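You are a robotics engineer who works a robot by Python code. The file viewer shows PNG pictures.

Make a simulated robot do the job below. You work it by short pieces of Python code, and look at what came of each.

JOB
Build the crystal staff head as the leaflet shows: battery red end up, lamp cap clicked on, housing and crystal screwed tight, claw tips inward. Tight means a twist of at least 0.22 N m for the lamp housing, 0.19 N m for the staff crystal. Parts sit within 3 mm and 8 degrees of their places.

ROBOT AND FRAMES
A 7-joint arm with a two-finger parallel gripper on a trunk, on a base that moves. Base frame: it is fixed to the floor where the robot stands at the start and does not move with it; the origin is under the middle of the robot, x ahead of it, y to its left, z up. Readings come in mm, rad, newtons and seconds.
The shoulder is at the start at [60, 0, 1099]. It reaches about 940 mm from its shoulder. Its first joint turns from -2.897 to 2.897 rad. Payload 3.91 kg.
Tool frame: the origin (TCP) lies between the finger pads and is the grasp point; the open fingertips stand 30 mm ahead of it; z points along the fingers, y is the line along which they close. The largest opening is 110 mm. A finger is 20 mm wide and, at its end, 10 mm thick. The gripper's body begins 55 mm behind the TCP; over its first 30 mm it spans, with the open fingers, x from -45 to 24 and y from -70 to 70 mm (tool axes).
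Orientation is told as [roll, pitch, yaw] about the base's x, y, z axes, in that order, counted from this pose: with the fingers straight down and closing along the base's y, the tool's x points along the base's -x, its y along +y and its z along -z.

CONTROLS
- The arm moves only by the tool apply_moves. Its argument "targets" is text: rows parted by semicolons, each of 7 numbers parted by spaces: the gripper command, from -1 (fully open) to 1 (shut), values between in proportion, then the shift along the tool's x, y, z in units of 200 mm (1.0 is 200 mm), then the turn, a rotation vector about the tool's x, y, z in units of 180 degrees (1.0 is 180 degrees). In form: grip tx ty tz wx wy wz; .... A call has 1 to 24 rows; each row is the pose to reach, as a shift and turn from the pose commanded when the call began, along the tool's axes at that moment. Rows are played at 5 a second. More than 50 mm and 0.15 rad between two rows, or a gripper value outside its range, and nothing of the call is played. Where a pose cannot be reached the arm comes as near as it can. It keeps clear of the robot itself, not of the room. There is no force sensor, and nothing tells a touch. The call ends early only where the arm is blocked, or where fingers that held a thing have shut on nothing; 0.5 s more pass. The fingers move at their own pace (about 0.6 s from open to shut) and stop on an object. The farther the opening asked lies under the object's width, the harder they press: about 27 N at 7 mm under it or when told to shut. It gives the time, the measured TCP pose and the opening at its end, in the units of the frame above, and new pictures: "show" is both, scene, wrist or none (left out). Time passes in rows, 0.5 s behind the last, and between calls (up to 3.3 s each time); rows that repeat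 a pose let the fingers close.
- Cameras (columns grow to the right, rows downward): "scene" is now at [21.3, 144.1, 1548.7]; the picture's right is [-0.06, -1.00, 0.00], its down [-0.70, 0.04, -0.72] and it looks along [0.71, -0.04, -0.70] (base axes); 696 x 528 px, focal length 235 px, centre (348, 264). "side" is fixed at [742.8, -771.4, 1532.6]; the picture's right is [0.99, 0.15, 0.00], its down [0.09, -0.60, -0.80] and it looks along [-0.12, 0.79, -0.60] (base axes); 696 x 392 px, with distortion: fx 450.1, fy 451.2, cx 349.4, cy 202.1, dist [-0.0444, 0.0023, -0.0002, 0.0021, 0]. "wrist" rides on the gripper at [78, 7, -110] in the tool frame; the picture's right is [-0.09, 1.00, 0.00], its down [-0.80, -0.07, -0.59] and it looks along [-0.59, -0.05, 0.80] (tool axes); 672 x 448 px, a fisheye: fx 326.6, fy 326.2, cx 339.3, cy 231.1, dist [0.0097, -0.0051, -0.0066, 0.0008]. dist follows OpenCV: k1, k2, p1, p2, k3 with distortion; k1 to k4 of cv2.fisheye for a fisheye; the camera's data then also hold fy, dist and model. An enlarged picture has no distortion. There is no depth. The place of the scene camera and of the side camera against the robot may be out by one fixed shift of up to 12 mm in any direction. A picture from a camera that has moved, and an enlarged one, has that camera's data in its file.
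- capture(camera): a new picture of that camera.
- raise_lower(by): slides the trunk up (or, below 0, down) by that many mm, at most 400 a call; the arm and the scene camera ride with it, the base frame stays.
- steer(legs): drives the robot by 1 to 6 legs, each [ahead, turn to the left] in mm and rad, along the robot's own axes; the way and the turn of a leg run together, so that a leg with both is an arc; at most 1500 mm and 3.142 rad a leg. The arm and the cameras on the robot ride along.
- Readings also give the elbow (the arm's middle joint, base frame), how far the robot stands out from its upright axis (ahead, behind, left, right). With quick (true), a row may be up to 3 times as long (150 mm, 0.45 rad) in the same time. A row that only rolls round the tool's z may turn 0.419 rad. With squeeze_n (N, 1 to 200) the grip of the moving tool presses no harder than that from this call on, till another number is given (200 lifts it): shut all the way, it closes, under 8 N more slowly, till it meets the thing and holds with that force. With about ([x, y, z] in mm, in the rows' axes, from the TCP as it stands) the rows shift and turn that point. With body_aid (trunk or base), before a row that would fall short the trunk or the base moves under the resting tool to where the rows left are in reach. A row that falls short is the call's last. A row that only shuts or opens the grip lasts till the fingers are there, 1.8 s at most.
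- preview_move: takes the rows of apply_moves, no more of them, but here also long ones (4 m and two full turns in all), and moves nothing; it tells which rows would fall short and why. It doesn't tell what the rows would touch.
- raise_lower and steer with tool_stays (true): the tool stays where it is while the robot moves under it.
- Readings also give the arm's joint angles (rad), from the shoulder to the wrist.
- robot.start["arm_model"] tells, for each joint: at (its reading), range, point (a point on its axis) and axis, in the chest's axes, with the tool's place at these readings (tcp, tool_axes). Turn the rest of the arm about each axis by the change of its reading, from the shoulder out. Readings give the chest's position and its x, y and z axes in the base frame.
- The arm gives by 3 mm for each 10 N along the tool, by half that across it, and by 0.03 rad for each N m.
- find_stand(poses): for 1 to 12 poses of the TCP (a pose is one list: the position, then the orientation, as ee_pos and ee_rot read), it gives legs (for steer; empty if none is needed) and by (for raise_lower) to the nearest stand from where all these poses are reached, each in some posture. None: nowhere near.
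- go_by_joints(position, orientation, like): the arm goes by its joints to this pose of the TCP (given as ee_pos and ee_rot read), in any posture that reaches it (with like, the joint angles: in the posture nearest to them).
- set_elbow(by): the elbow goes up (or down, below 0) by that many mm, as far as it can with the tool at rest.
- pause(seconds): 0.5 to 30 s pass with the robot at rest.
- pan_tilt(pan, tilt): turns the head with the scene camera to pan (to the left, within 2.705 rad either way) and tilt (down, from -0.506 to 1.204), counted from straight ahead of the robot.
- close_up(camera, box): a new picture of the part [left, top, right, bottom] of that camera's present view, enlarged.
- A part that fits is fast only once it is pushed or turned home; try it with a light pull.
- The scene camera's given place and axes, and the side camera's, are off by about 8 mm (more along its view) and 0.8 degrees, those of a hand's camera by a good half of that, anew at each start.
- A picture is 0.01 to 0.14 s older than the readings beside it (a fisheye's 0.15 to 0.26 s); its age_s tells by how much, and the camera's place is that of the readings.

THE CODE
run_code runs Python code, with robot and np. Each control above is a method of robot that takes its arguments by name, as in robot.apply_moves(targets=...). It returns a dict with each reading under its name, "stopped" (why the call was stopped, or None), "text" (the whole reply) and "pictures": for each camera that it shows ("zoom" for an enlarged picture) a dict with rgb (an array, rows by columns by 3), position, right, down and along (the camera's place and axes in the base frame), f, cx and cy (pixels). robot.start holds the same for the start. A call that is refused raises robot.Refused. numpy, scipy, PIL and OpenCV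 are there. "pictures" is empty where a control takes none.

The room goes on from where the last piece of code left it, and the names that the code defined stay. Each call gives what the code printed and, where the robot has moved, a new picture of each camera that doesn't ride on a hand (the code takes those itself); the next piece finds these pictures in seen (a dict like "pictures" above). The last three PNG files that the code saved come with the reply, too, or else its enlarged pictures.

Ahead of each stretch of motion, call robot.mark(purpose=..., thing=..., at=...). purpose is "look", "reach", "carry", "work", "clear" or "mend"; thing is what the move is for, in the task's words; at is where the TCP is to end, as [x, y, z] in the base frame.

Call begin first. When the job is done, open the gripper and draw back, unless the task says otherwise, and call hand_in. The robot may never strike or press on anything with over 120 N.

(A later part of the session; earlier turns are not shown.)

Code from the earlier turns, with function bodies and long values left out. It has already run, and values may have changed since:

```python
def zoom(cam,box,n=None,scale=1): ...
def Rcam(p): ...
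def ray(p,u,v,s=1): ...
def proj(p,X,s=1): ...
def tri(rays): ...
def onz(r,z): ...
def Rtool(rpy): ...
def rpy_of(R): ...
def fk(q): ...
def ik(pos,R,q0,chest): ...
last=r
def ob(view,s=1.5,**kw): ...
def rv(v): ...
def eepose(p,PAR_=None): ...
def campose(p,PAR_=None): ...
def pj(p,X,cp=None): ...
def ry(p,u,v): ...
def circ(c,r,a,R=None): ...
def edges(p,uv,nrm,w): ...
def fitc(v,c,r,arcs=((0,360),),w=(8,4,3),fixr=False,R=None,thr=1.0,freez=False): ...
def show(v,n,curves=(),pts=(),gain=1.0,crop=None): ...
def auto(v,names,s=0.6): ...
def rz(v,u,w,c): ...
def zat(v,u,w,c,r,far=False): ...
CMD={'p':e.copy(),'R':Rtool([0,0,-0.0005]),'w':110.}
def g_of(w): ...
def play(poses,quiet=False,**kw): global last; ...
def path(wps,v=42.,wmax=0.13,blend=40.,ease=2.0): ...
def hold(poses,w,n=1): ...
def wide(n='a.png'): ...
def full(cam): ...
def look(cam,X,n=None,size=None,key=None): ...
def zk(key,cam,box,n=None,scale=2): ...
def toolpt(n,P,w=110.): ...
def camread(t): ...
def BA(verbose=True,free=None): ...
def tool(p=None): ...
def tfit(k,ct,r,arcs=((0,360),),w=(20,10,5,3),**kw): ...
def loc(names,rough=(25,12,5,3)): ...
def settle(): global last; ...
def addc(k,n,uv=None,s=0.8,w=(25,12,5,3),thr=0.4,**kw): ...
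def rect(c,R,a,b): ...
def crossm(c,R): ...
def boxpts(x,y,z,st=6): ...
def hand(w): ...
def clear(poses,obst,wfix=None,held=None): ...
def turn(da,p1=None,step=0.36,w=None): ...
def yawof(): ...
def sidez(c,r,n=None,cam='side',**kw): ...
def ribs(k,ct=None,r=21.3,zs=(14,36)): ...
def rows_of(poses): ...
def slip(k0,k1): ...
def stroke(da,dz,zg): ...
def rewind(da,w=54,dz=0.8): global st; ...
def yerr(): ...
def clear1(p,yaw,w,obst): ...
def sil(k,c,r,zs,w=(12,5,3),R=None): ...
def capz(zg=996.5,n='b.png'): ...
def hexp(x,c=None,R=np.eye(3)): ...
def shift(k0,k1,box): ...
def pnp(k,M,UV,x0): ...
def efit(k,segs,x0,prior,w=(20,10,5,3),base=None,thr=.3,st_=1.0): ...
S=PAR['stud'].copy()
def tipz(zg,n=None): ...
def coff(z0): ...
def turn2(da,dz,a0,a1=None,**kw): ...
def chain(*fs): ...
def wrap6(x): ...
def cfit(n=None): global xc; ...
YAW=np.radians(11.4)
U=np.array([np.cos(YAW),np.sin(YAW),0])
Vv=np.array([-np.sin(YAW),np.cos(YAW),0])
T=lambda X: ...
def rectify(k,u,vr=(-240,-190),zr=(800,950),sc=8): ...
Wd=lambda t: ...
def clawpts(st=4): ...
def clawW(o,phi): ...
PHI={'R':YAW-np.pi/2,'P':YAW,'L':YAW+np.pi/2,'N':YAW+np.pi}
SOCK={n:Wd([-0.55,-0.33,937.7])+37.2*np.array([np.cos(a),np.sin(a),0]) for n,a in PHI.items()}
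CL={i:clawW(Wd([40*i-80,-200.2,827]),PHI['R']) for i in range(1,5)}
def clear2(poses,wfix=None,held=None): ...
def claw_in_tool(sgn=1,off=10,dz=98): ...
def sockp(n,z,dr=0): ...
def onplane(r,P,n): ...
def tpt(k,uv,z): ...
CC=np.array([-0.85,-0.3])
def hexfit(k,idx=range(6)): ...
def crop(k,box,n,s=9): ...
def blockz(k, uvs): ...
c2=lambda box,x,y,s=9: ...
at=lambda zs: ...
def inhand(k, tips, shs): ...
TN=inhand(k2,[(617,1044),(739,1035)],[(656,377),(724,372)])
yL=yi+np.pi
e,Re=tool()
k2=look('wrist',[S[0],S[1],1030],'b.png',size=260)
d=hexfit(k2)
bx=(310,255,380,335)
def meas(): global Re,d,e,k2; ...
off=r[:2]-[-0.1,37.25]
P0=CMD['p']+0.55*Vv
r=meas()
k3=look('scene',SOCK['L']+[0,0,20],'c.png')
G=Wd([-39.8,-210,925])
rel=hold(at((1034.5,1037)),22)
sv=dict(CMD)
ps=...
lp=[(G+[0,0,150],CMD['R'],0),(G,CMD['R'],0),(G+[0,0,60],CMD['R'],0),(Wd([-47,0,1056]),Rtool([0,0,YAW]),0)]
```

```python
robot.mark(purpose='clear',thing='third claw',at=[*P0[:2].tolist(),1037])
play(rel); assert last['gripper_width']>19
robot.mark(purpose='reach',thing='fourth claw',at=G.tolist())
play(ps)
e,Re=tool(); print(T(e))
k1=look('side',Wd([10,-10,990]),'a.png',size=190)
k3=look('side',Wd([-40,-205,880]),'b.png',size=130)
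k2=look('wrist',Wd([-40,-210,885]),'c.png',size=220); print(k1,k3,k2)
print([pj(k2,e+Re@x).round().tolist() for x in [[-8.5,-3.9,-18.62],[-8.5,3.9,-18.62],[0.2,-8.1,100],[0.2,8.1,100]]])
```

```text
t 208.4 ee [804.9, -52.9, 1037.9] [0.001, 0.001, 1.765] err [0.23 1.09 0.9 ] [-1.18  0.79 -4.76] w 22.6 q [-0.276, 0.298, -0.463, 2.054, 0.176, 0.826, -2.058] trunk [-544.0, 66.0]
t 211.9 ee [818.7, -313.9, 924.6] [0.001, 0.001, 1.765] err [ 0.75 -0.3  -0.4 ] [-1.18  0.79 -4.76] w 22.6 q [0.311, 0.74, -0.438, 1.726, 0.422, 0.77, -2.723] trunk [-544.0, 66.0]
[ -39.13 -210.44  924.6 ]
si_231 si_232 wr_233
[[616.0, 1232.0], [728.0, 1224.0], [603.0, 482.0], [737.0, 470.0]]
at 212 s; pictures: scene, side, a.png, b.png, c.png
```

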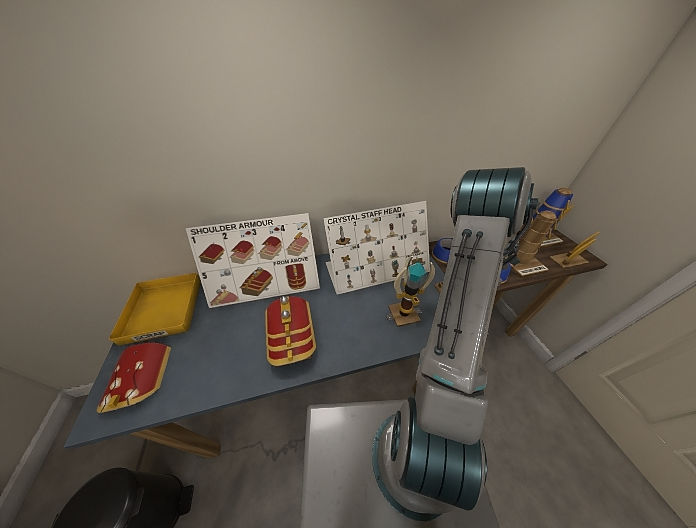

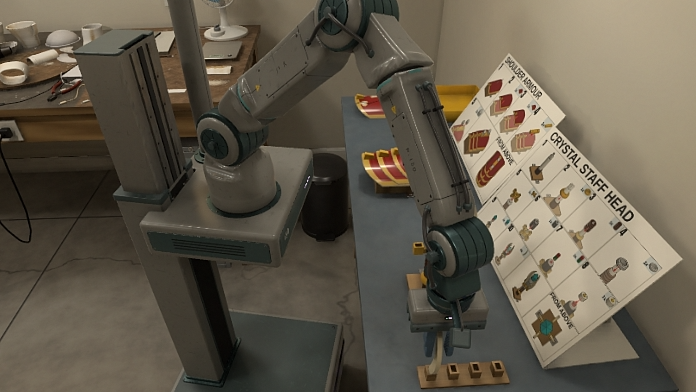

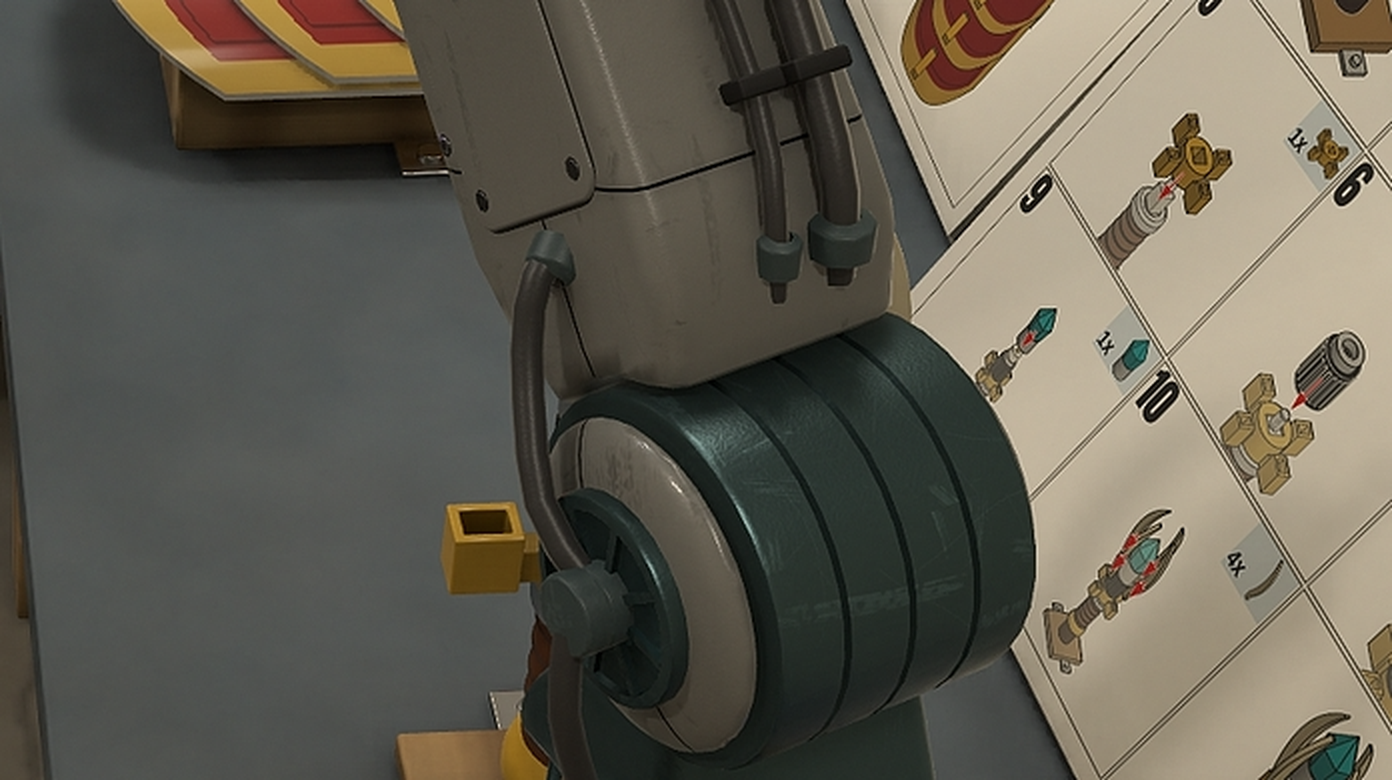

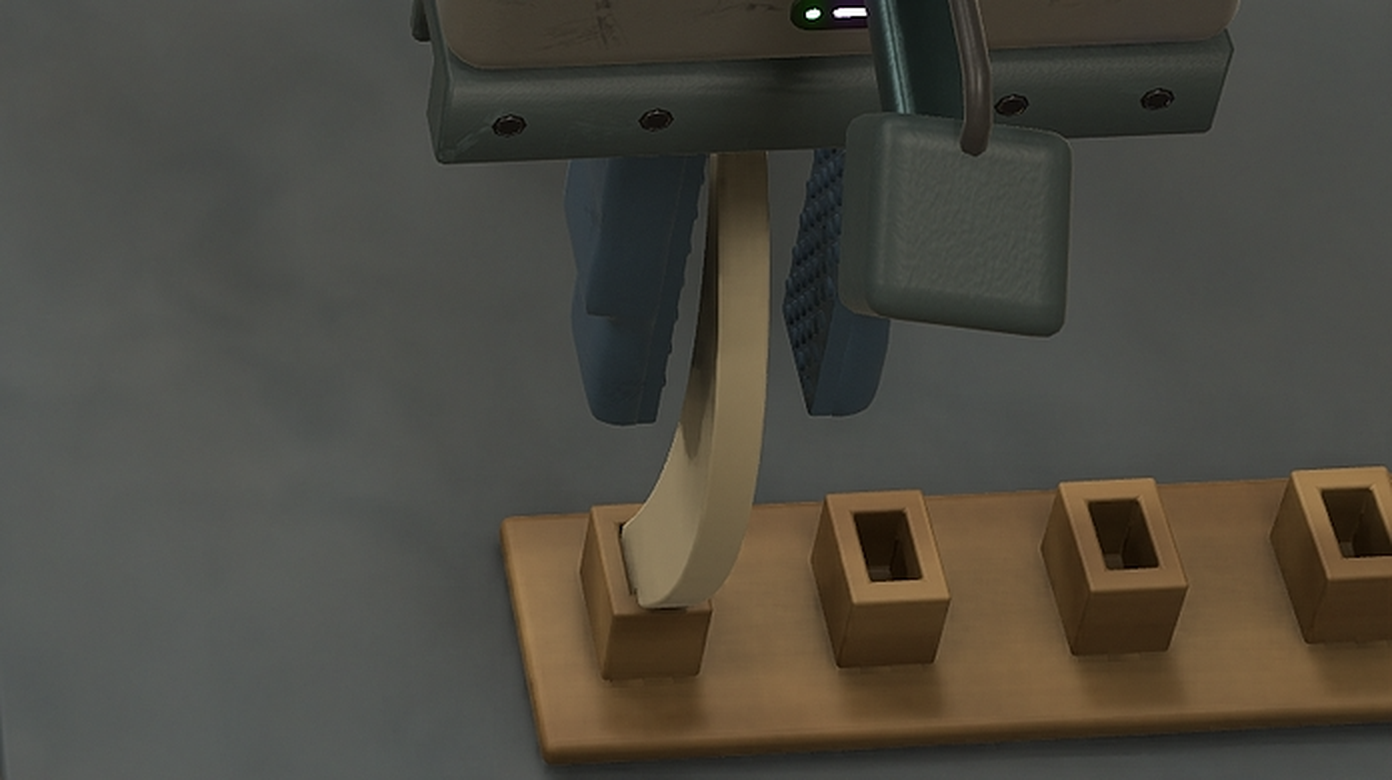

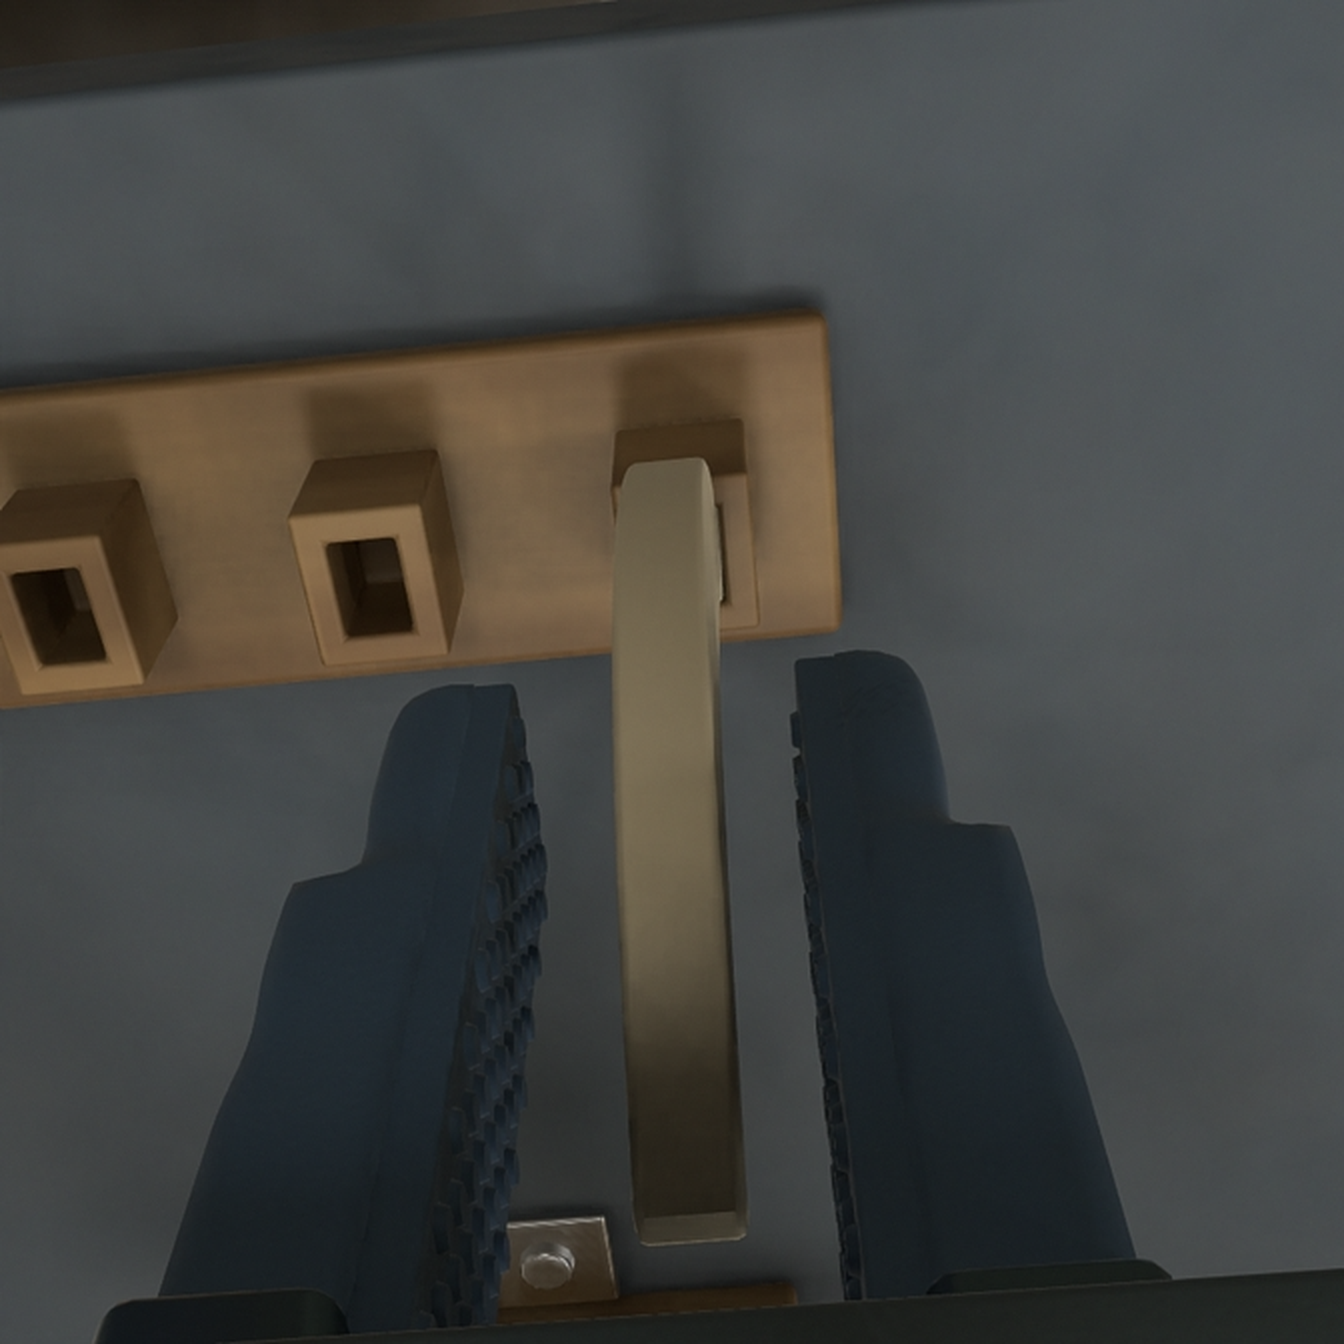

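```python
G=CMD['p']-1.0*U
play(hold([(G,CMD['R'],22)],0))
k2=look('wrist',Wd([-40,-210,885]),'c.png',size=220); kg4=k2; print(k2)
e,Re=tool(); print(T(e))
k3=look('scene',Wd([0,0,960]),'a.png'); print(k3)
```

```text
t 212.6 ee [818.2, -313.8, 923.9] [0.001, 0.001, 1.765] err [ 1.23 -0.   -1.1 ] [-1.18  0.79 -4.76] w 7.2 q [0.312, 0.738, -0.438, 1.73, 0.421, 0.768, -2.724] trunk [-544.0, 66.0]
wr_234
[ -39.6  -210.25  923.9 ]
sc_235
at 213 s; pictures: scene, side, c.png, a.png
```

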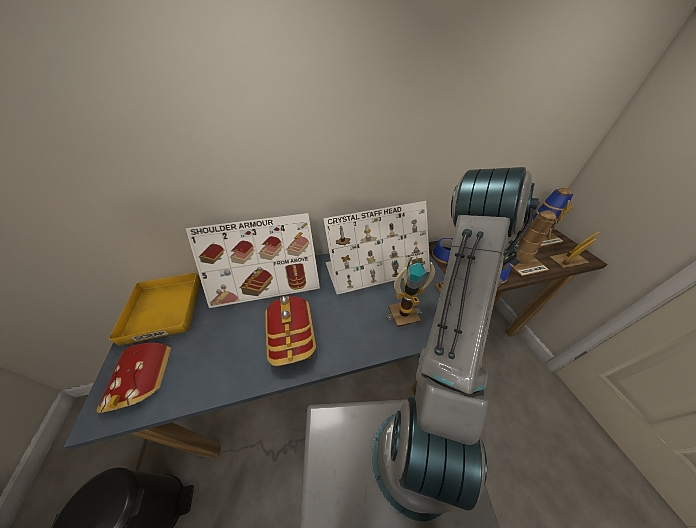

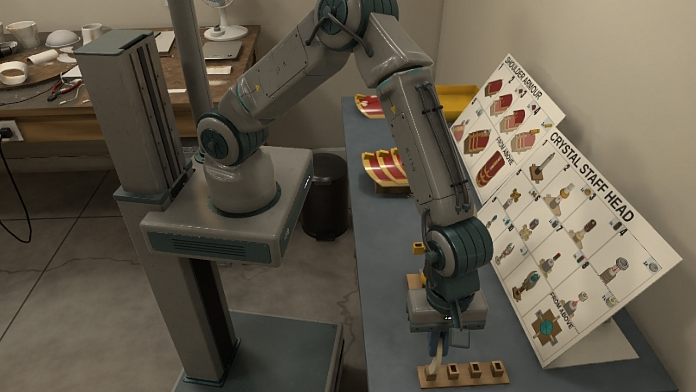

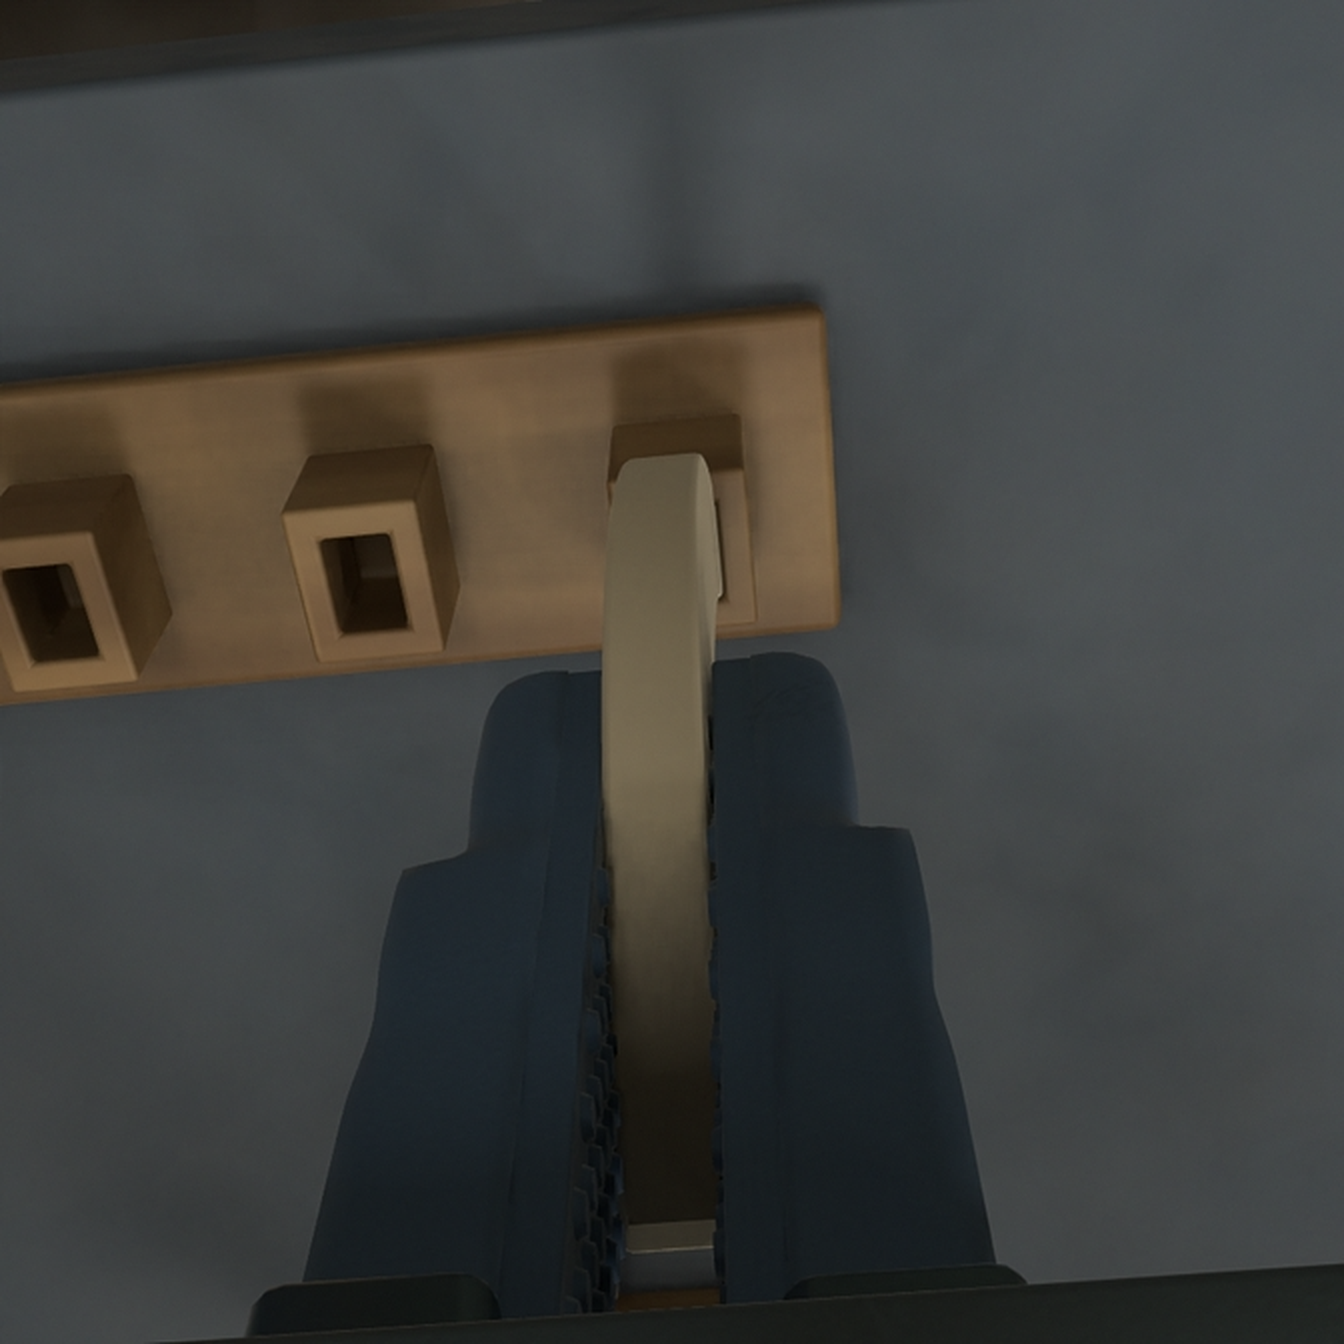

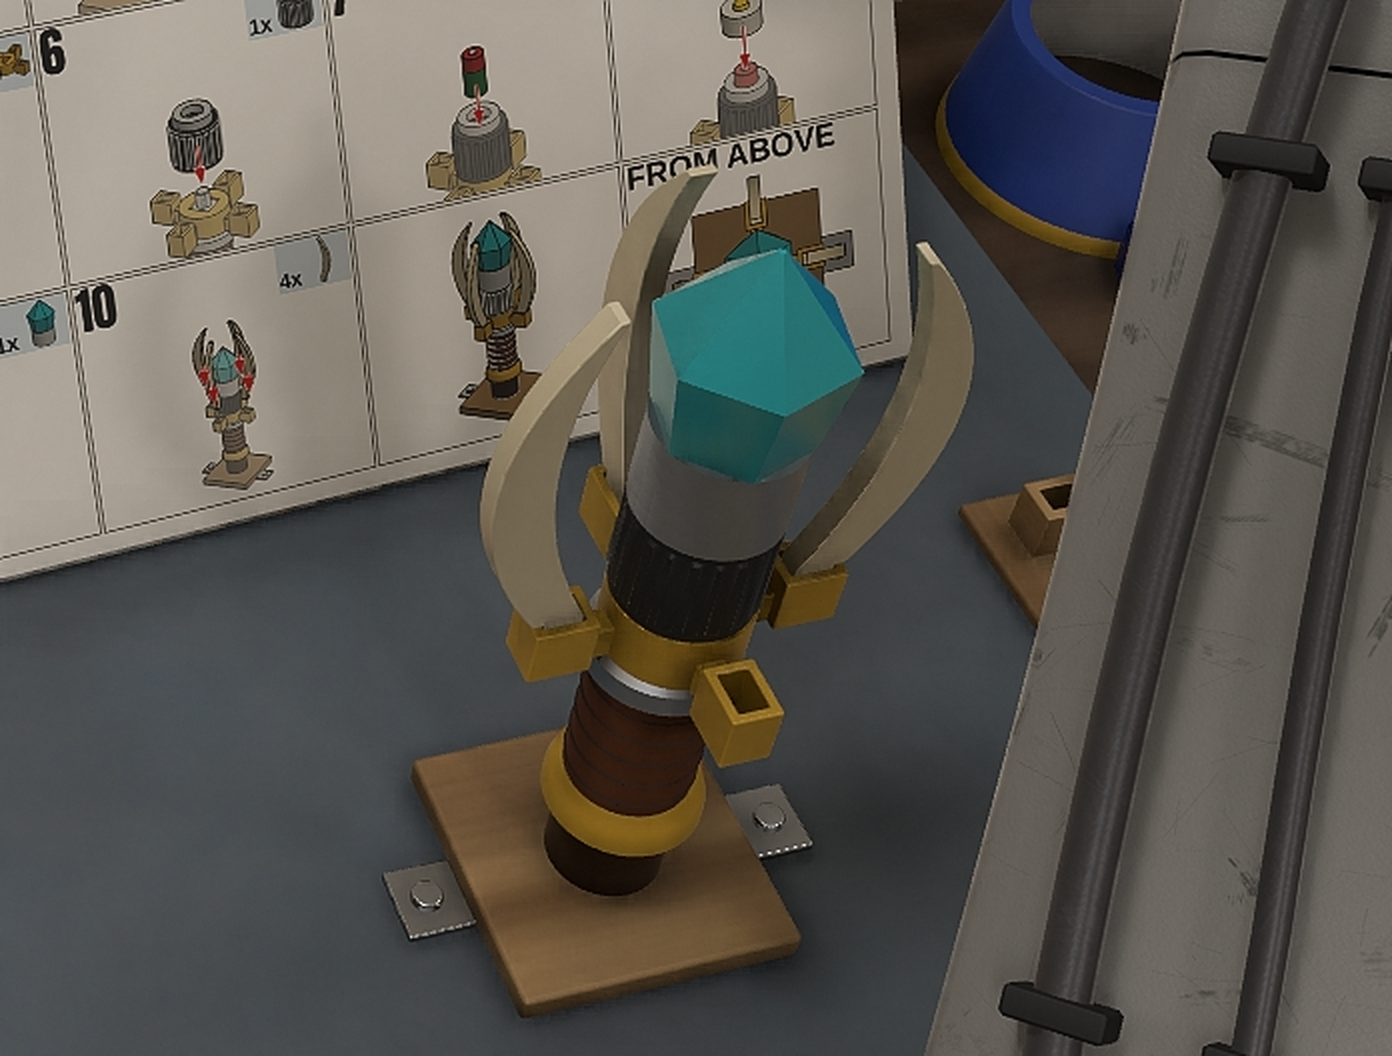

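```python
uvs=[(744,468),(756,621),(414,500),(444,649),(93,533),(137,681),(282,512),(318,661),(14,691)]
for z in (98.5,99.5,100.5):
    B=np.array([tpt(k2,uv,z) for uv in uvs]); print(z,'pitch',(B[0,1]+B[1,1]-B[4,1]-B[5,1])/4,'b1 centre',B[:2,0].mean(),B[:2,1].mean()-(B[2:4,1].mean()-B[6:8,1].mean())/2,'b2 x',B[[2,3,6,7],0].mean())
B=np.array([tpt(k2,uv,99.5) for uv in uvs]); TN=np.array([B[:2,0].mean()-0.2,0.4,114.2])
CL.pop(1,None); HC=claw_in_tool(-1,-TN[0],97.5)
Hp=Wd([-37.7+TN[0],-0.4-TN[1],1055.3])
ps=path([(G+[0,0,62],None,None),(Wd([-72,-110,1066]),yL-0.75,None),(Wd([-70,-14,1071]),YAW,None),(Hp+[0,0,15],None,None),(Hp,None,None)],v=30,blend=26,ease=3)
for p,R,w in ps: print(T(p),np.round(np.arctan2(-R[1,0],-R[0,0]),3))
b=clear2(ps,8,HC); print(TN,T(ps[-1][0]+ps[-1][1]@TN))
print(robot.preview_move(targets=rows_of(ps))['text'])
```

```text
98.5 pitch 39.79971018398755 b1 centre -9.650659464336611 0.06072846357779049 b2 x -9.868669714224126
99.5 pitch 39.99411374528343 b1 centre -10.076347951668305 0.017369877141717893 b2 x -10.29542308290242
100.5 pitch 40.18851730657926 b1 centre -10.502036438999905 -0.025988709294399115 b2 x -10.72217645158073
[ -40.8  -210.    932.53] 1.77
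[ -40.8  -210.    949.47] 1.77
[ -41.36 -208.22  975.66] 1.77
[ -44.51 -198.1   995.08] 1.688
[ -49.29 -182.79 1008.49] 1.566
[ -54.38 -166.48 1021.38] 1.443
[ -59.47 -150.17 1034.27] 1.321
[ -64.56 -133.86 1047.15] 1.199
[ -69.   -116.95 1058.67] 1.076
[ -71.01 -101.55 1064.63] 0.954
[ -71.5   -87.96 1067.06] 0.832
[ -71.24  -73.69 1067.89] 0.709
[ -70.95  -59.38 1068.64] 0.587
[ -70.65  -45.07 1069.38] 0.465
[ -70.02  -31.37 1070.07] 0.342
[ -67.9   -20.42 1070.52] 0.22
[ -55.41   -5.26 1070.11] 0.199
[ -48.15   -0.91 1060.  ] 0.199
[ -47.98   -0.8  1055.3 ] 0.199
19 rows; clearances {'cross': 2.1, 'crys': 4.9, 'tip': 17.9, 'leaflet': 202.0}
  claws {'R': 36.8, 'P': 62.5, 'L': 37.2}
[-10.28   0.4  114.2 ] [-37.7  -0.4 941.1]
every row is in reach
at 213 s; pictures: scene, side
```

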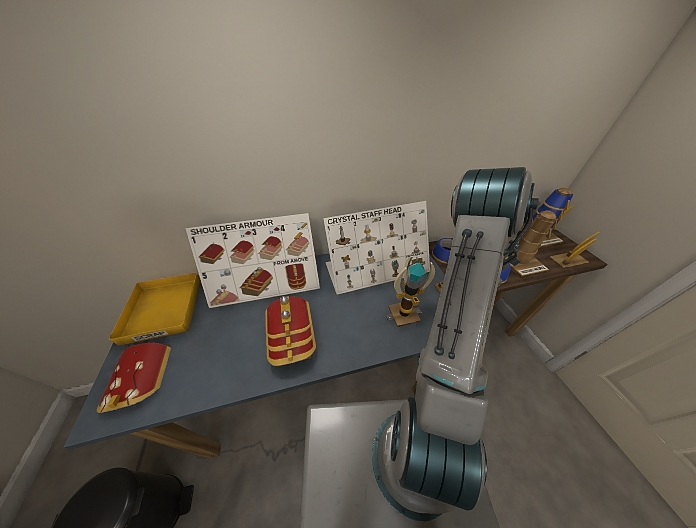

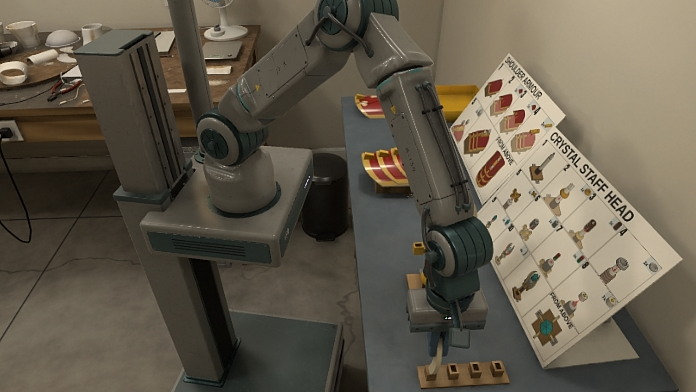

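```python
TN[1]=0.15
robot.mark(purpose='carry',thing='fourth claw',at=[*Hp[:2].tolist(),1035.5])
play(ps); settle()
e,Re=tool(); print(T(e),T(e+Re@TN))
k1=look('side',SOCK['R']+[0,0,15])
k2=look('wrist',SOCK['N']+[0,0,10],'b.png',size=140)
k3=look('scene',SOCK['N']+[0,0,20],'c.png'); print(k1,k2,k3)
bx=(150,80,260,220); crop(k1,bx,'a.png')
```

```text
t 216.8 ee [769.3, -109.8, 1054.9] [-0.003, 0.004, 0.2] err [ 0.71  0.34 -0.4 ] [-3.73  3.33  1.04] w 7.2 q [-0.571, 0.311, -0.976, 2.108, 0.33, 0.885, -0.799] trunk [-544.0, 66.0]
settled 217.3 [769.2, -109.8, 1055.0] [-0.003, 0.004, 0.201] 7.2 err [ 0.61  0.34 -0.3 ]
[ -47.31   -0.58 1055.  ] [-37.49  -0.76 940.76]
si_236 wr_237 sc_238
at 217 s; pictures: scene, side, b.png, c.png, a.png
```

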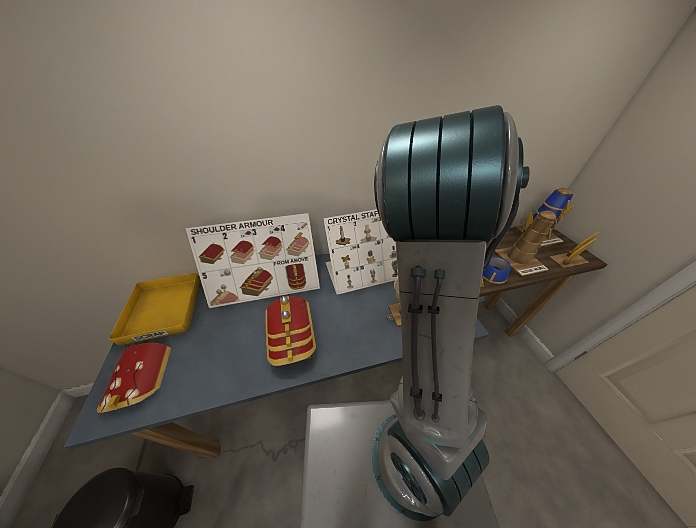

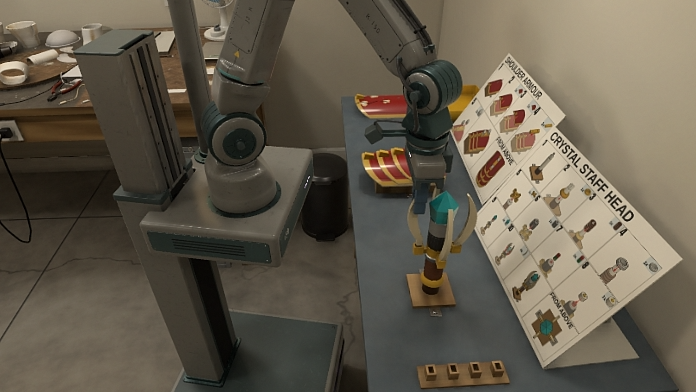

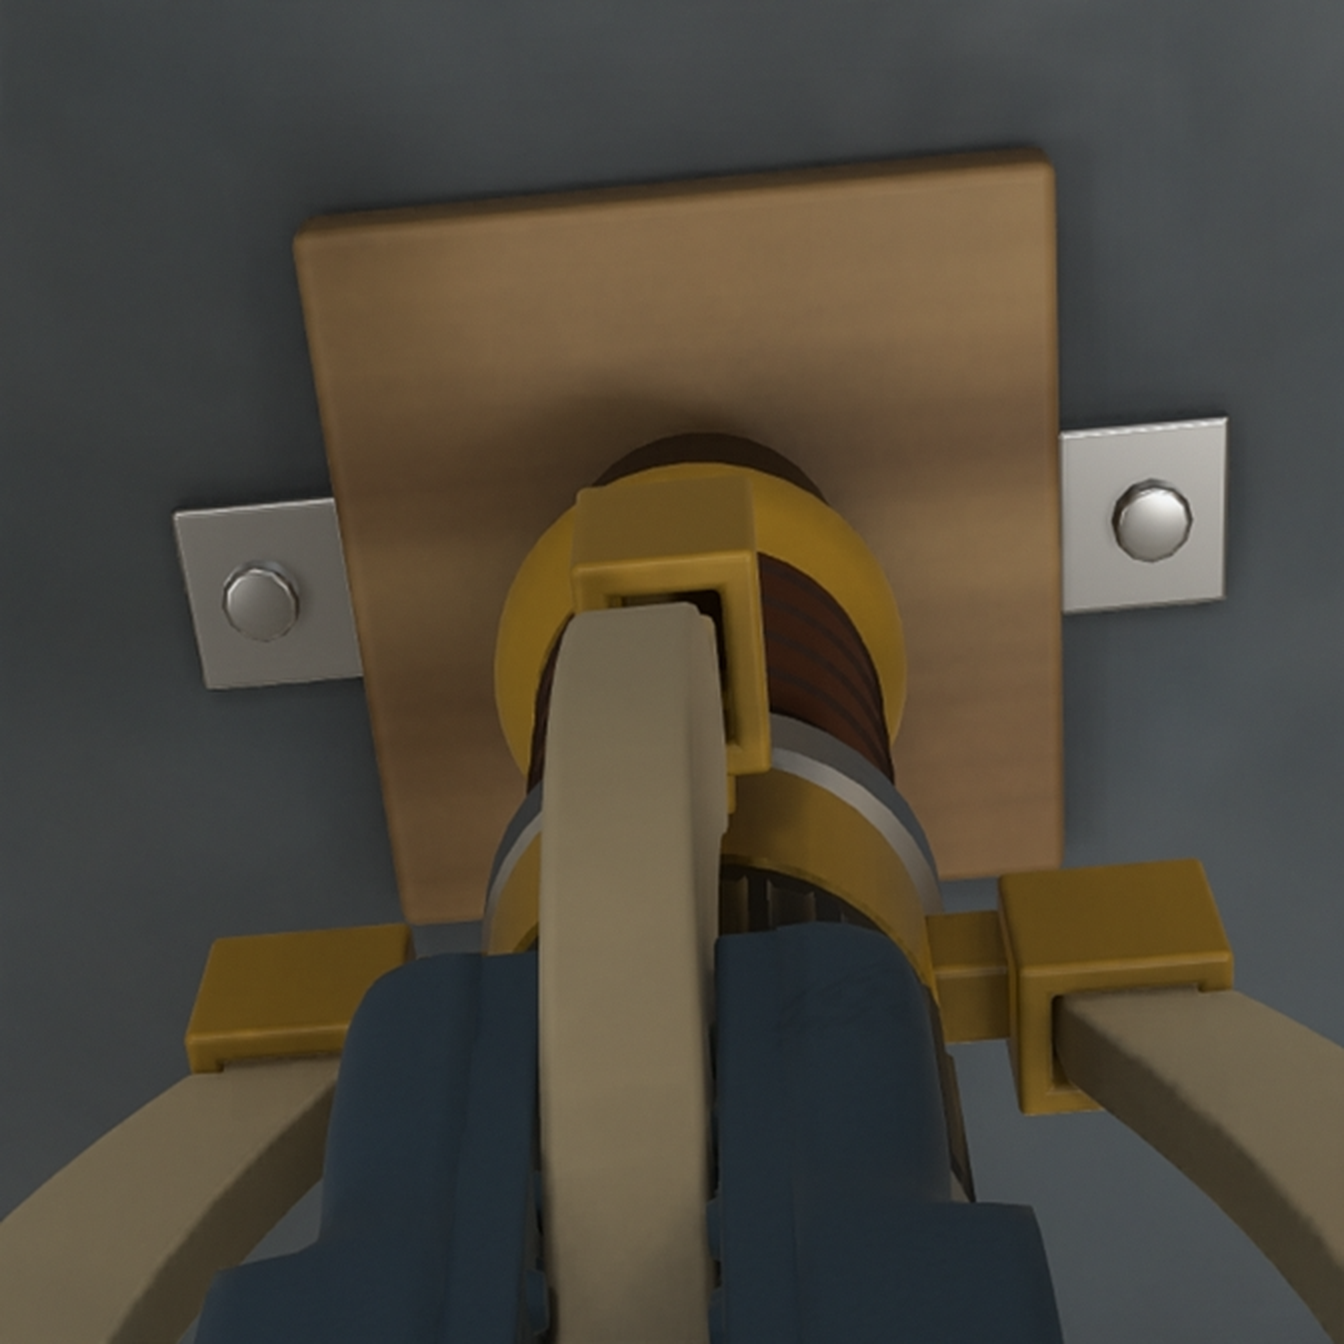

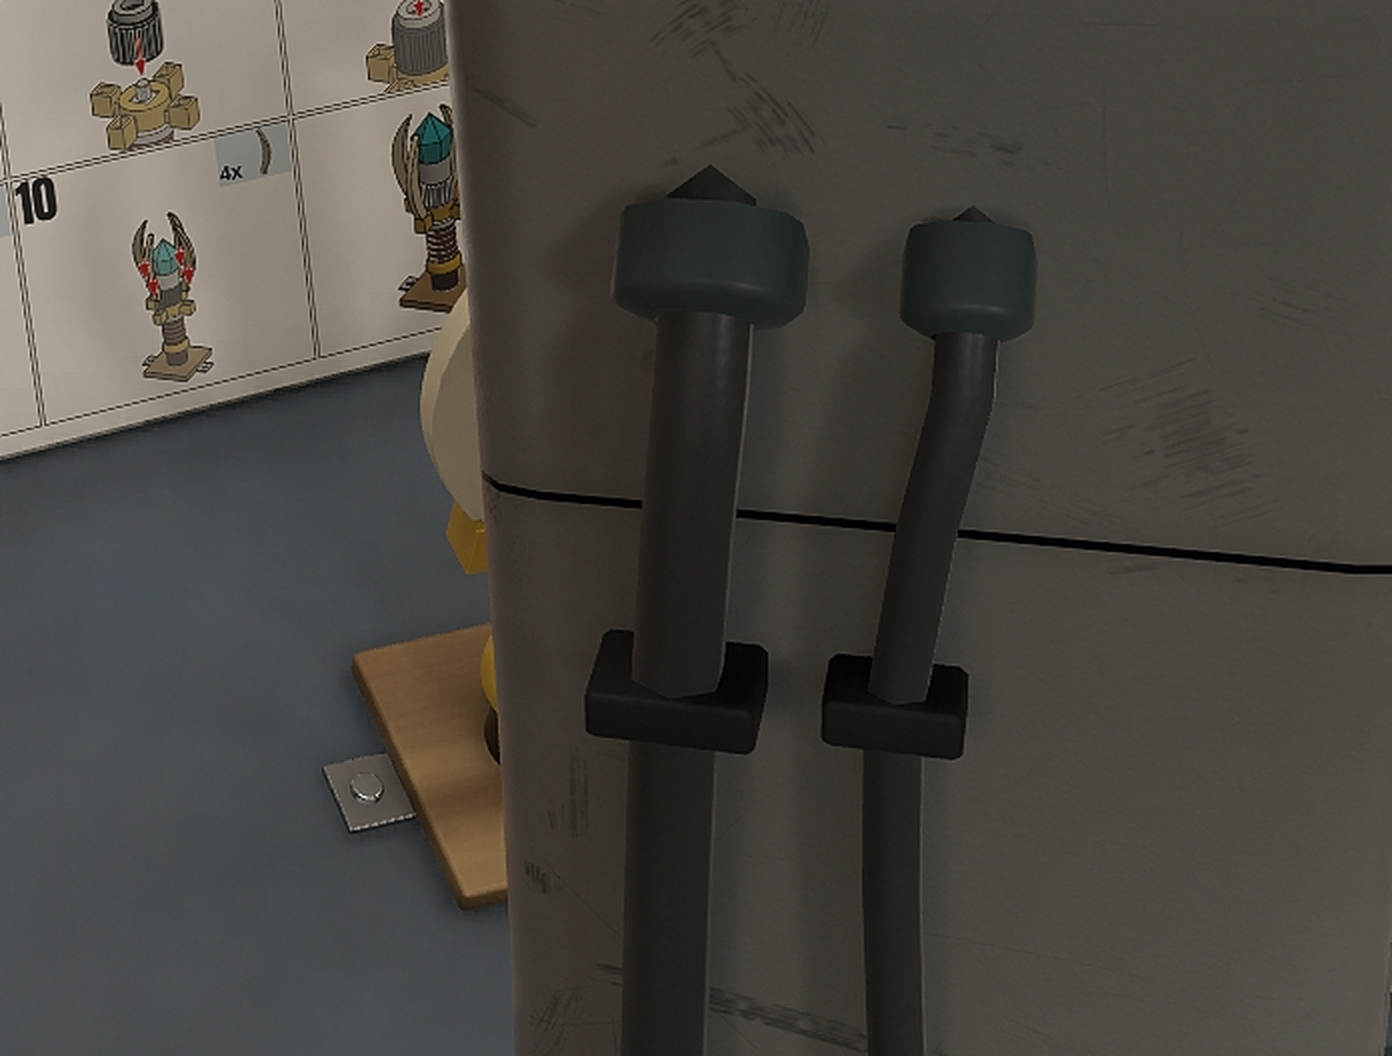

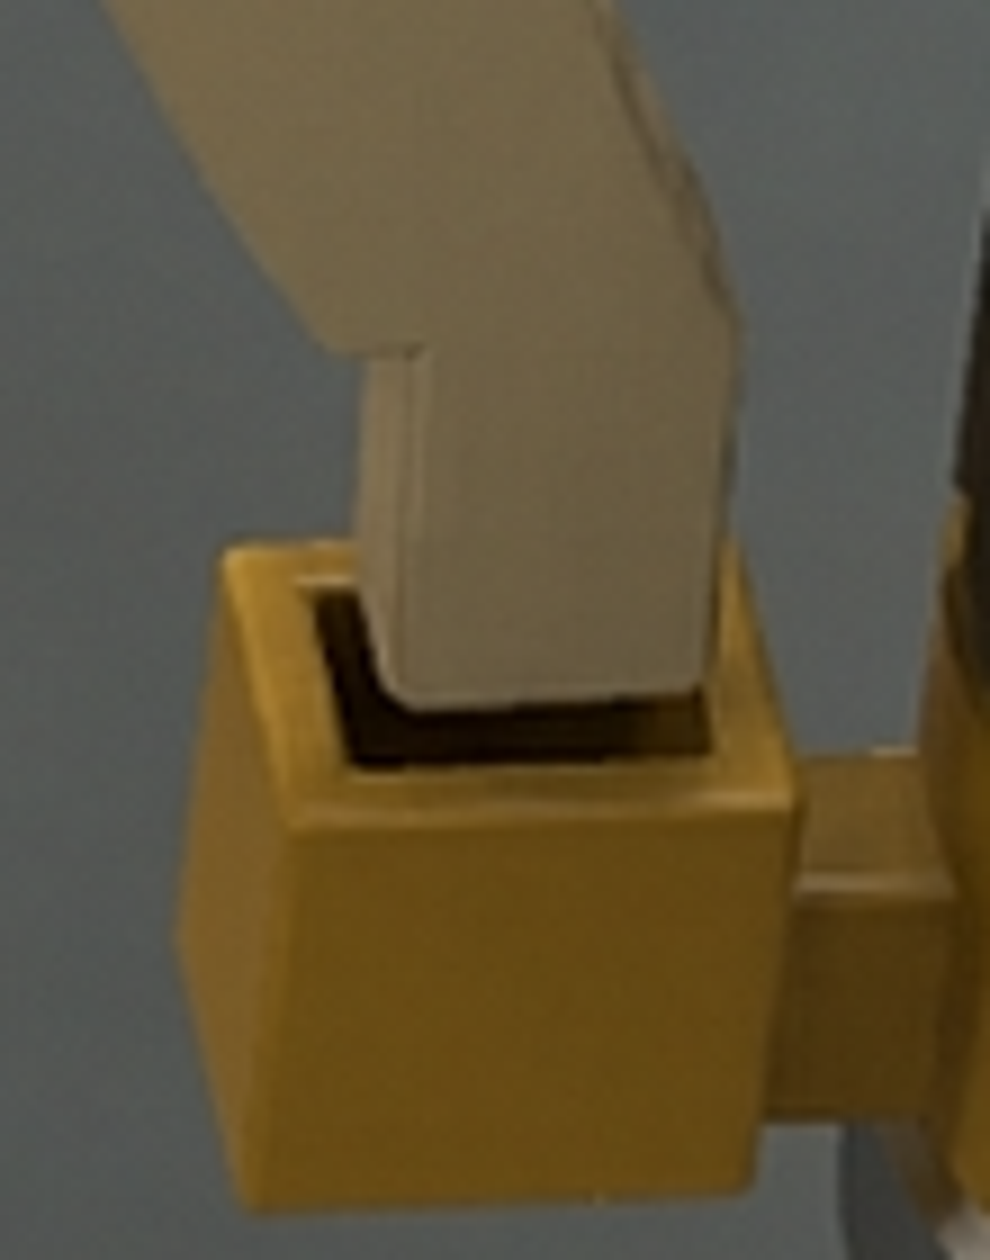

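```python
so=np.array([T(onz(ry(k1,*c2(bx,*p)),937.7)) for p in [(352,773),(716,756),(310,592)]]); print('socket',so)
for z in (940.0,940.5,941):
    tn=np.array([T(onz(ry(k1,*c2(bx,*p)),z)) for p in [(388,711),(712,692),(355,560)]]); print(z,tn[:,:2].round(2).tolist(),'offset u',tn[:2,0].mean()-so[:2,0].mean(),'v',tn[:2,1].mean()-so[:2,1].mean()-.6)
for z in (937.2,937.7,938.2):
    N_=np.array([T(onz(ry(k2,*uv),z)) for uv in [(572,568),(757,552),(771,770),(186,1036),(1233,957)]]); print(z,'N centre',N_[1:3,0].mean(),N_[:2,1].mean(),'span',N_[4,1]-N_[3,1],'tenon',T(e+Re@TN)[:2])
print('tenon corner in tool',tpt(k2,(714,615),114.2),'shoulder inner corner',tpt(k2,(728,830),98.2))
```

```text
socket [[-44.23  -5.41 937.7 ]
 [-30.98  -5.23 937.7 ]
 [-44.13   4.15 937.7 ]]
940.0 [[-43.01, -4.68], [-31.19, -4.32], [-42.84, 3.3]] offset u 0.507327340180808 v 0.22093034457939675
940.5 [[-43.15, -5.2], [-31.34, -4.84], [-42.97, 2.76]] offset u 0.3651545723254799 v -0.3070629960298902
941 [[-43.29, -5.73], [-31.49, -5.37], [-43.11, 2.23]] offset u 0.22298180447021565 v -0.8350563366391327
937.2 N centre -37.726800601080186 -0.4548139315574309 span 92.47973053403744 tenon [-37.49  -0.76]
937.7 N centre -37.92000754713533 -0.43482062634892715 span 92.27358704749929 tenon [-37.49  -0.76]
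938.2 N centre -38.11321449319042 -0.41482732114044873 span 92.06744356096115 tenon [-37.49  -0.76]
tenon corner in tool [ -4.32   4.12 114.2 ] shoulder inner corner [-15.46   4.06  98.2 ]
at 217 s; pictures: none, as the robot has not moved
```

```python
P0=CMD['p']-0.3*U+0.3*Vv
play(at((1054.3,1052.5,1050.5,1048)))
if last['ee_pos'][2]-CMD['p'][2]<2.3:
    robot.mark(purpose='work',thing='fourth claw',at=[*P0[:2].tolist(),1035.4])
    play(at((1044,1040,1036.5,1033.5,1031,1029.7)))
k1=look('side',SOCK['R']+[0,0,15],'c.png')
k2=look('wrist',SOCK['N']+[0,0,10],'b.png',size=140)
crop(k1,bx,'a.png')
```

```text
t 218.5 ee [769.2, -110.6, 1047.9] [-0.003, 0.004, 0.201] err [ 0.96 -0.69 -0.1 ] [-3.73  3.32  2.04] w 7.2 q [-0.555, 0.325, -0.963, 2.117, 0.346, 0.867, -0.815] trunk [-544.0, 66.0]
t 219.9 ee [768.0, -110.1, 1036.6] [-0.001, 0.0, 0.2] err [-0.24 -0.19  6.9 ] [-0.98 -0.2   1.03] w 7.2 q [-0.525, 0.346, -0.935, 2.131, 0.379, 0.836, -0.845] trunk [-544.0, 66.0]
at 220 s; pictures: scene, side, c.png, b.png, a.png
```

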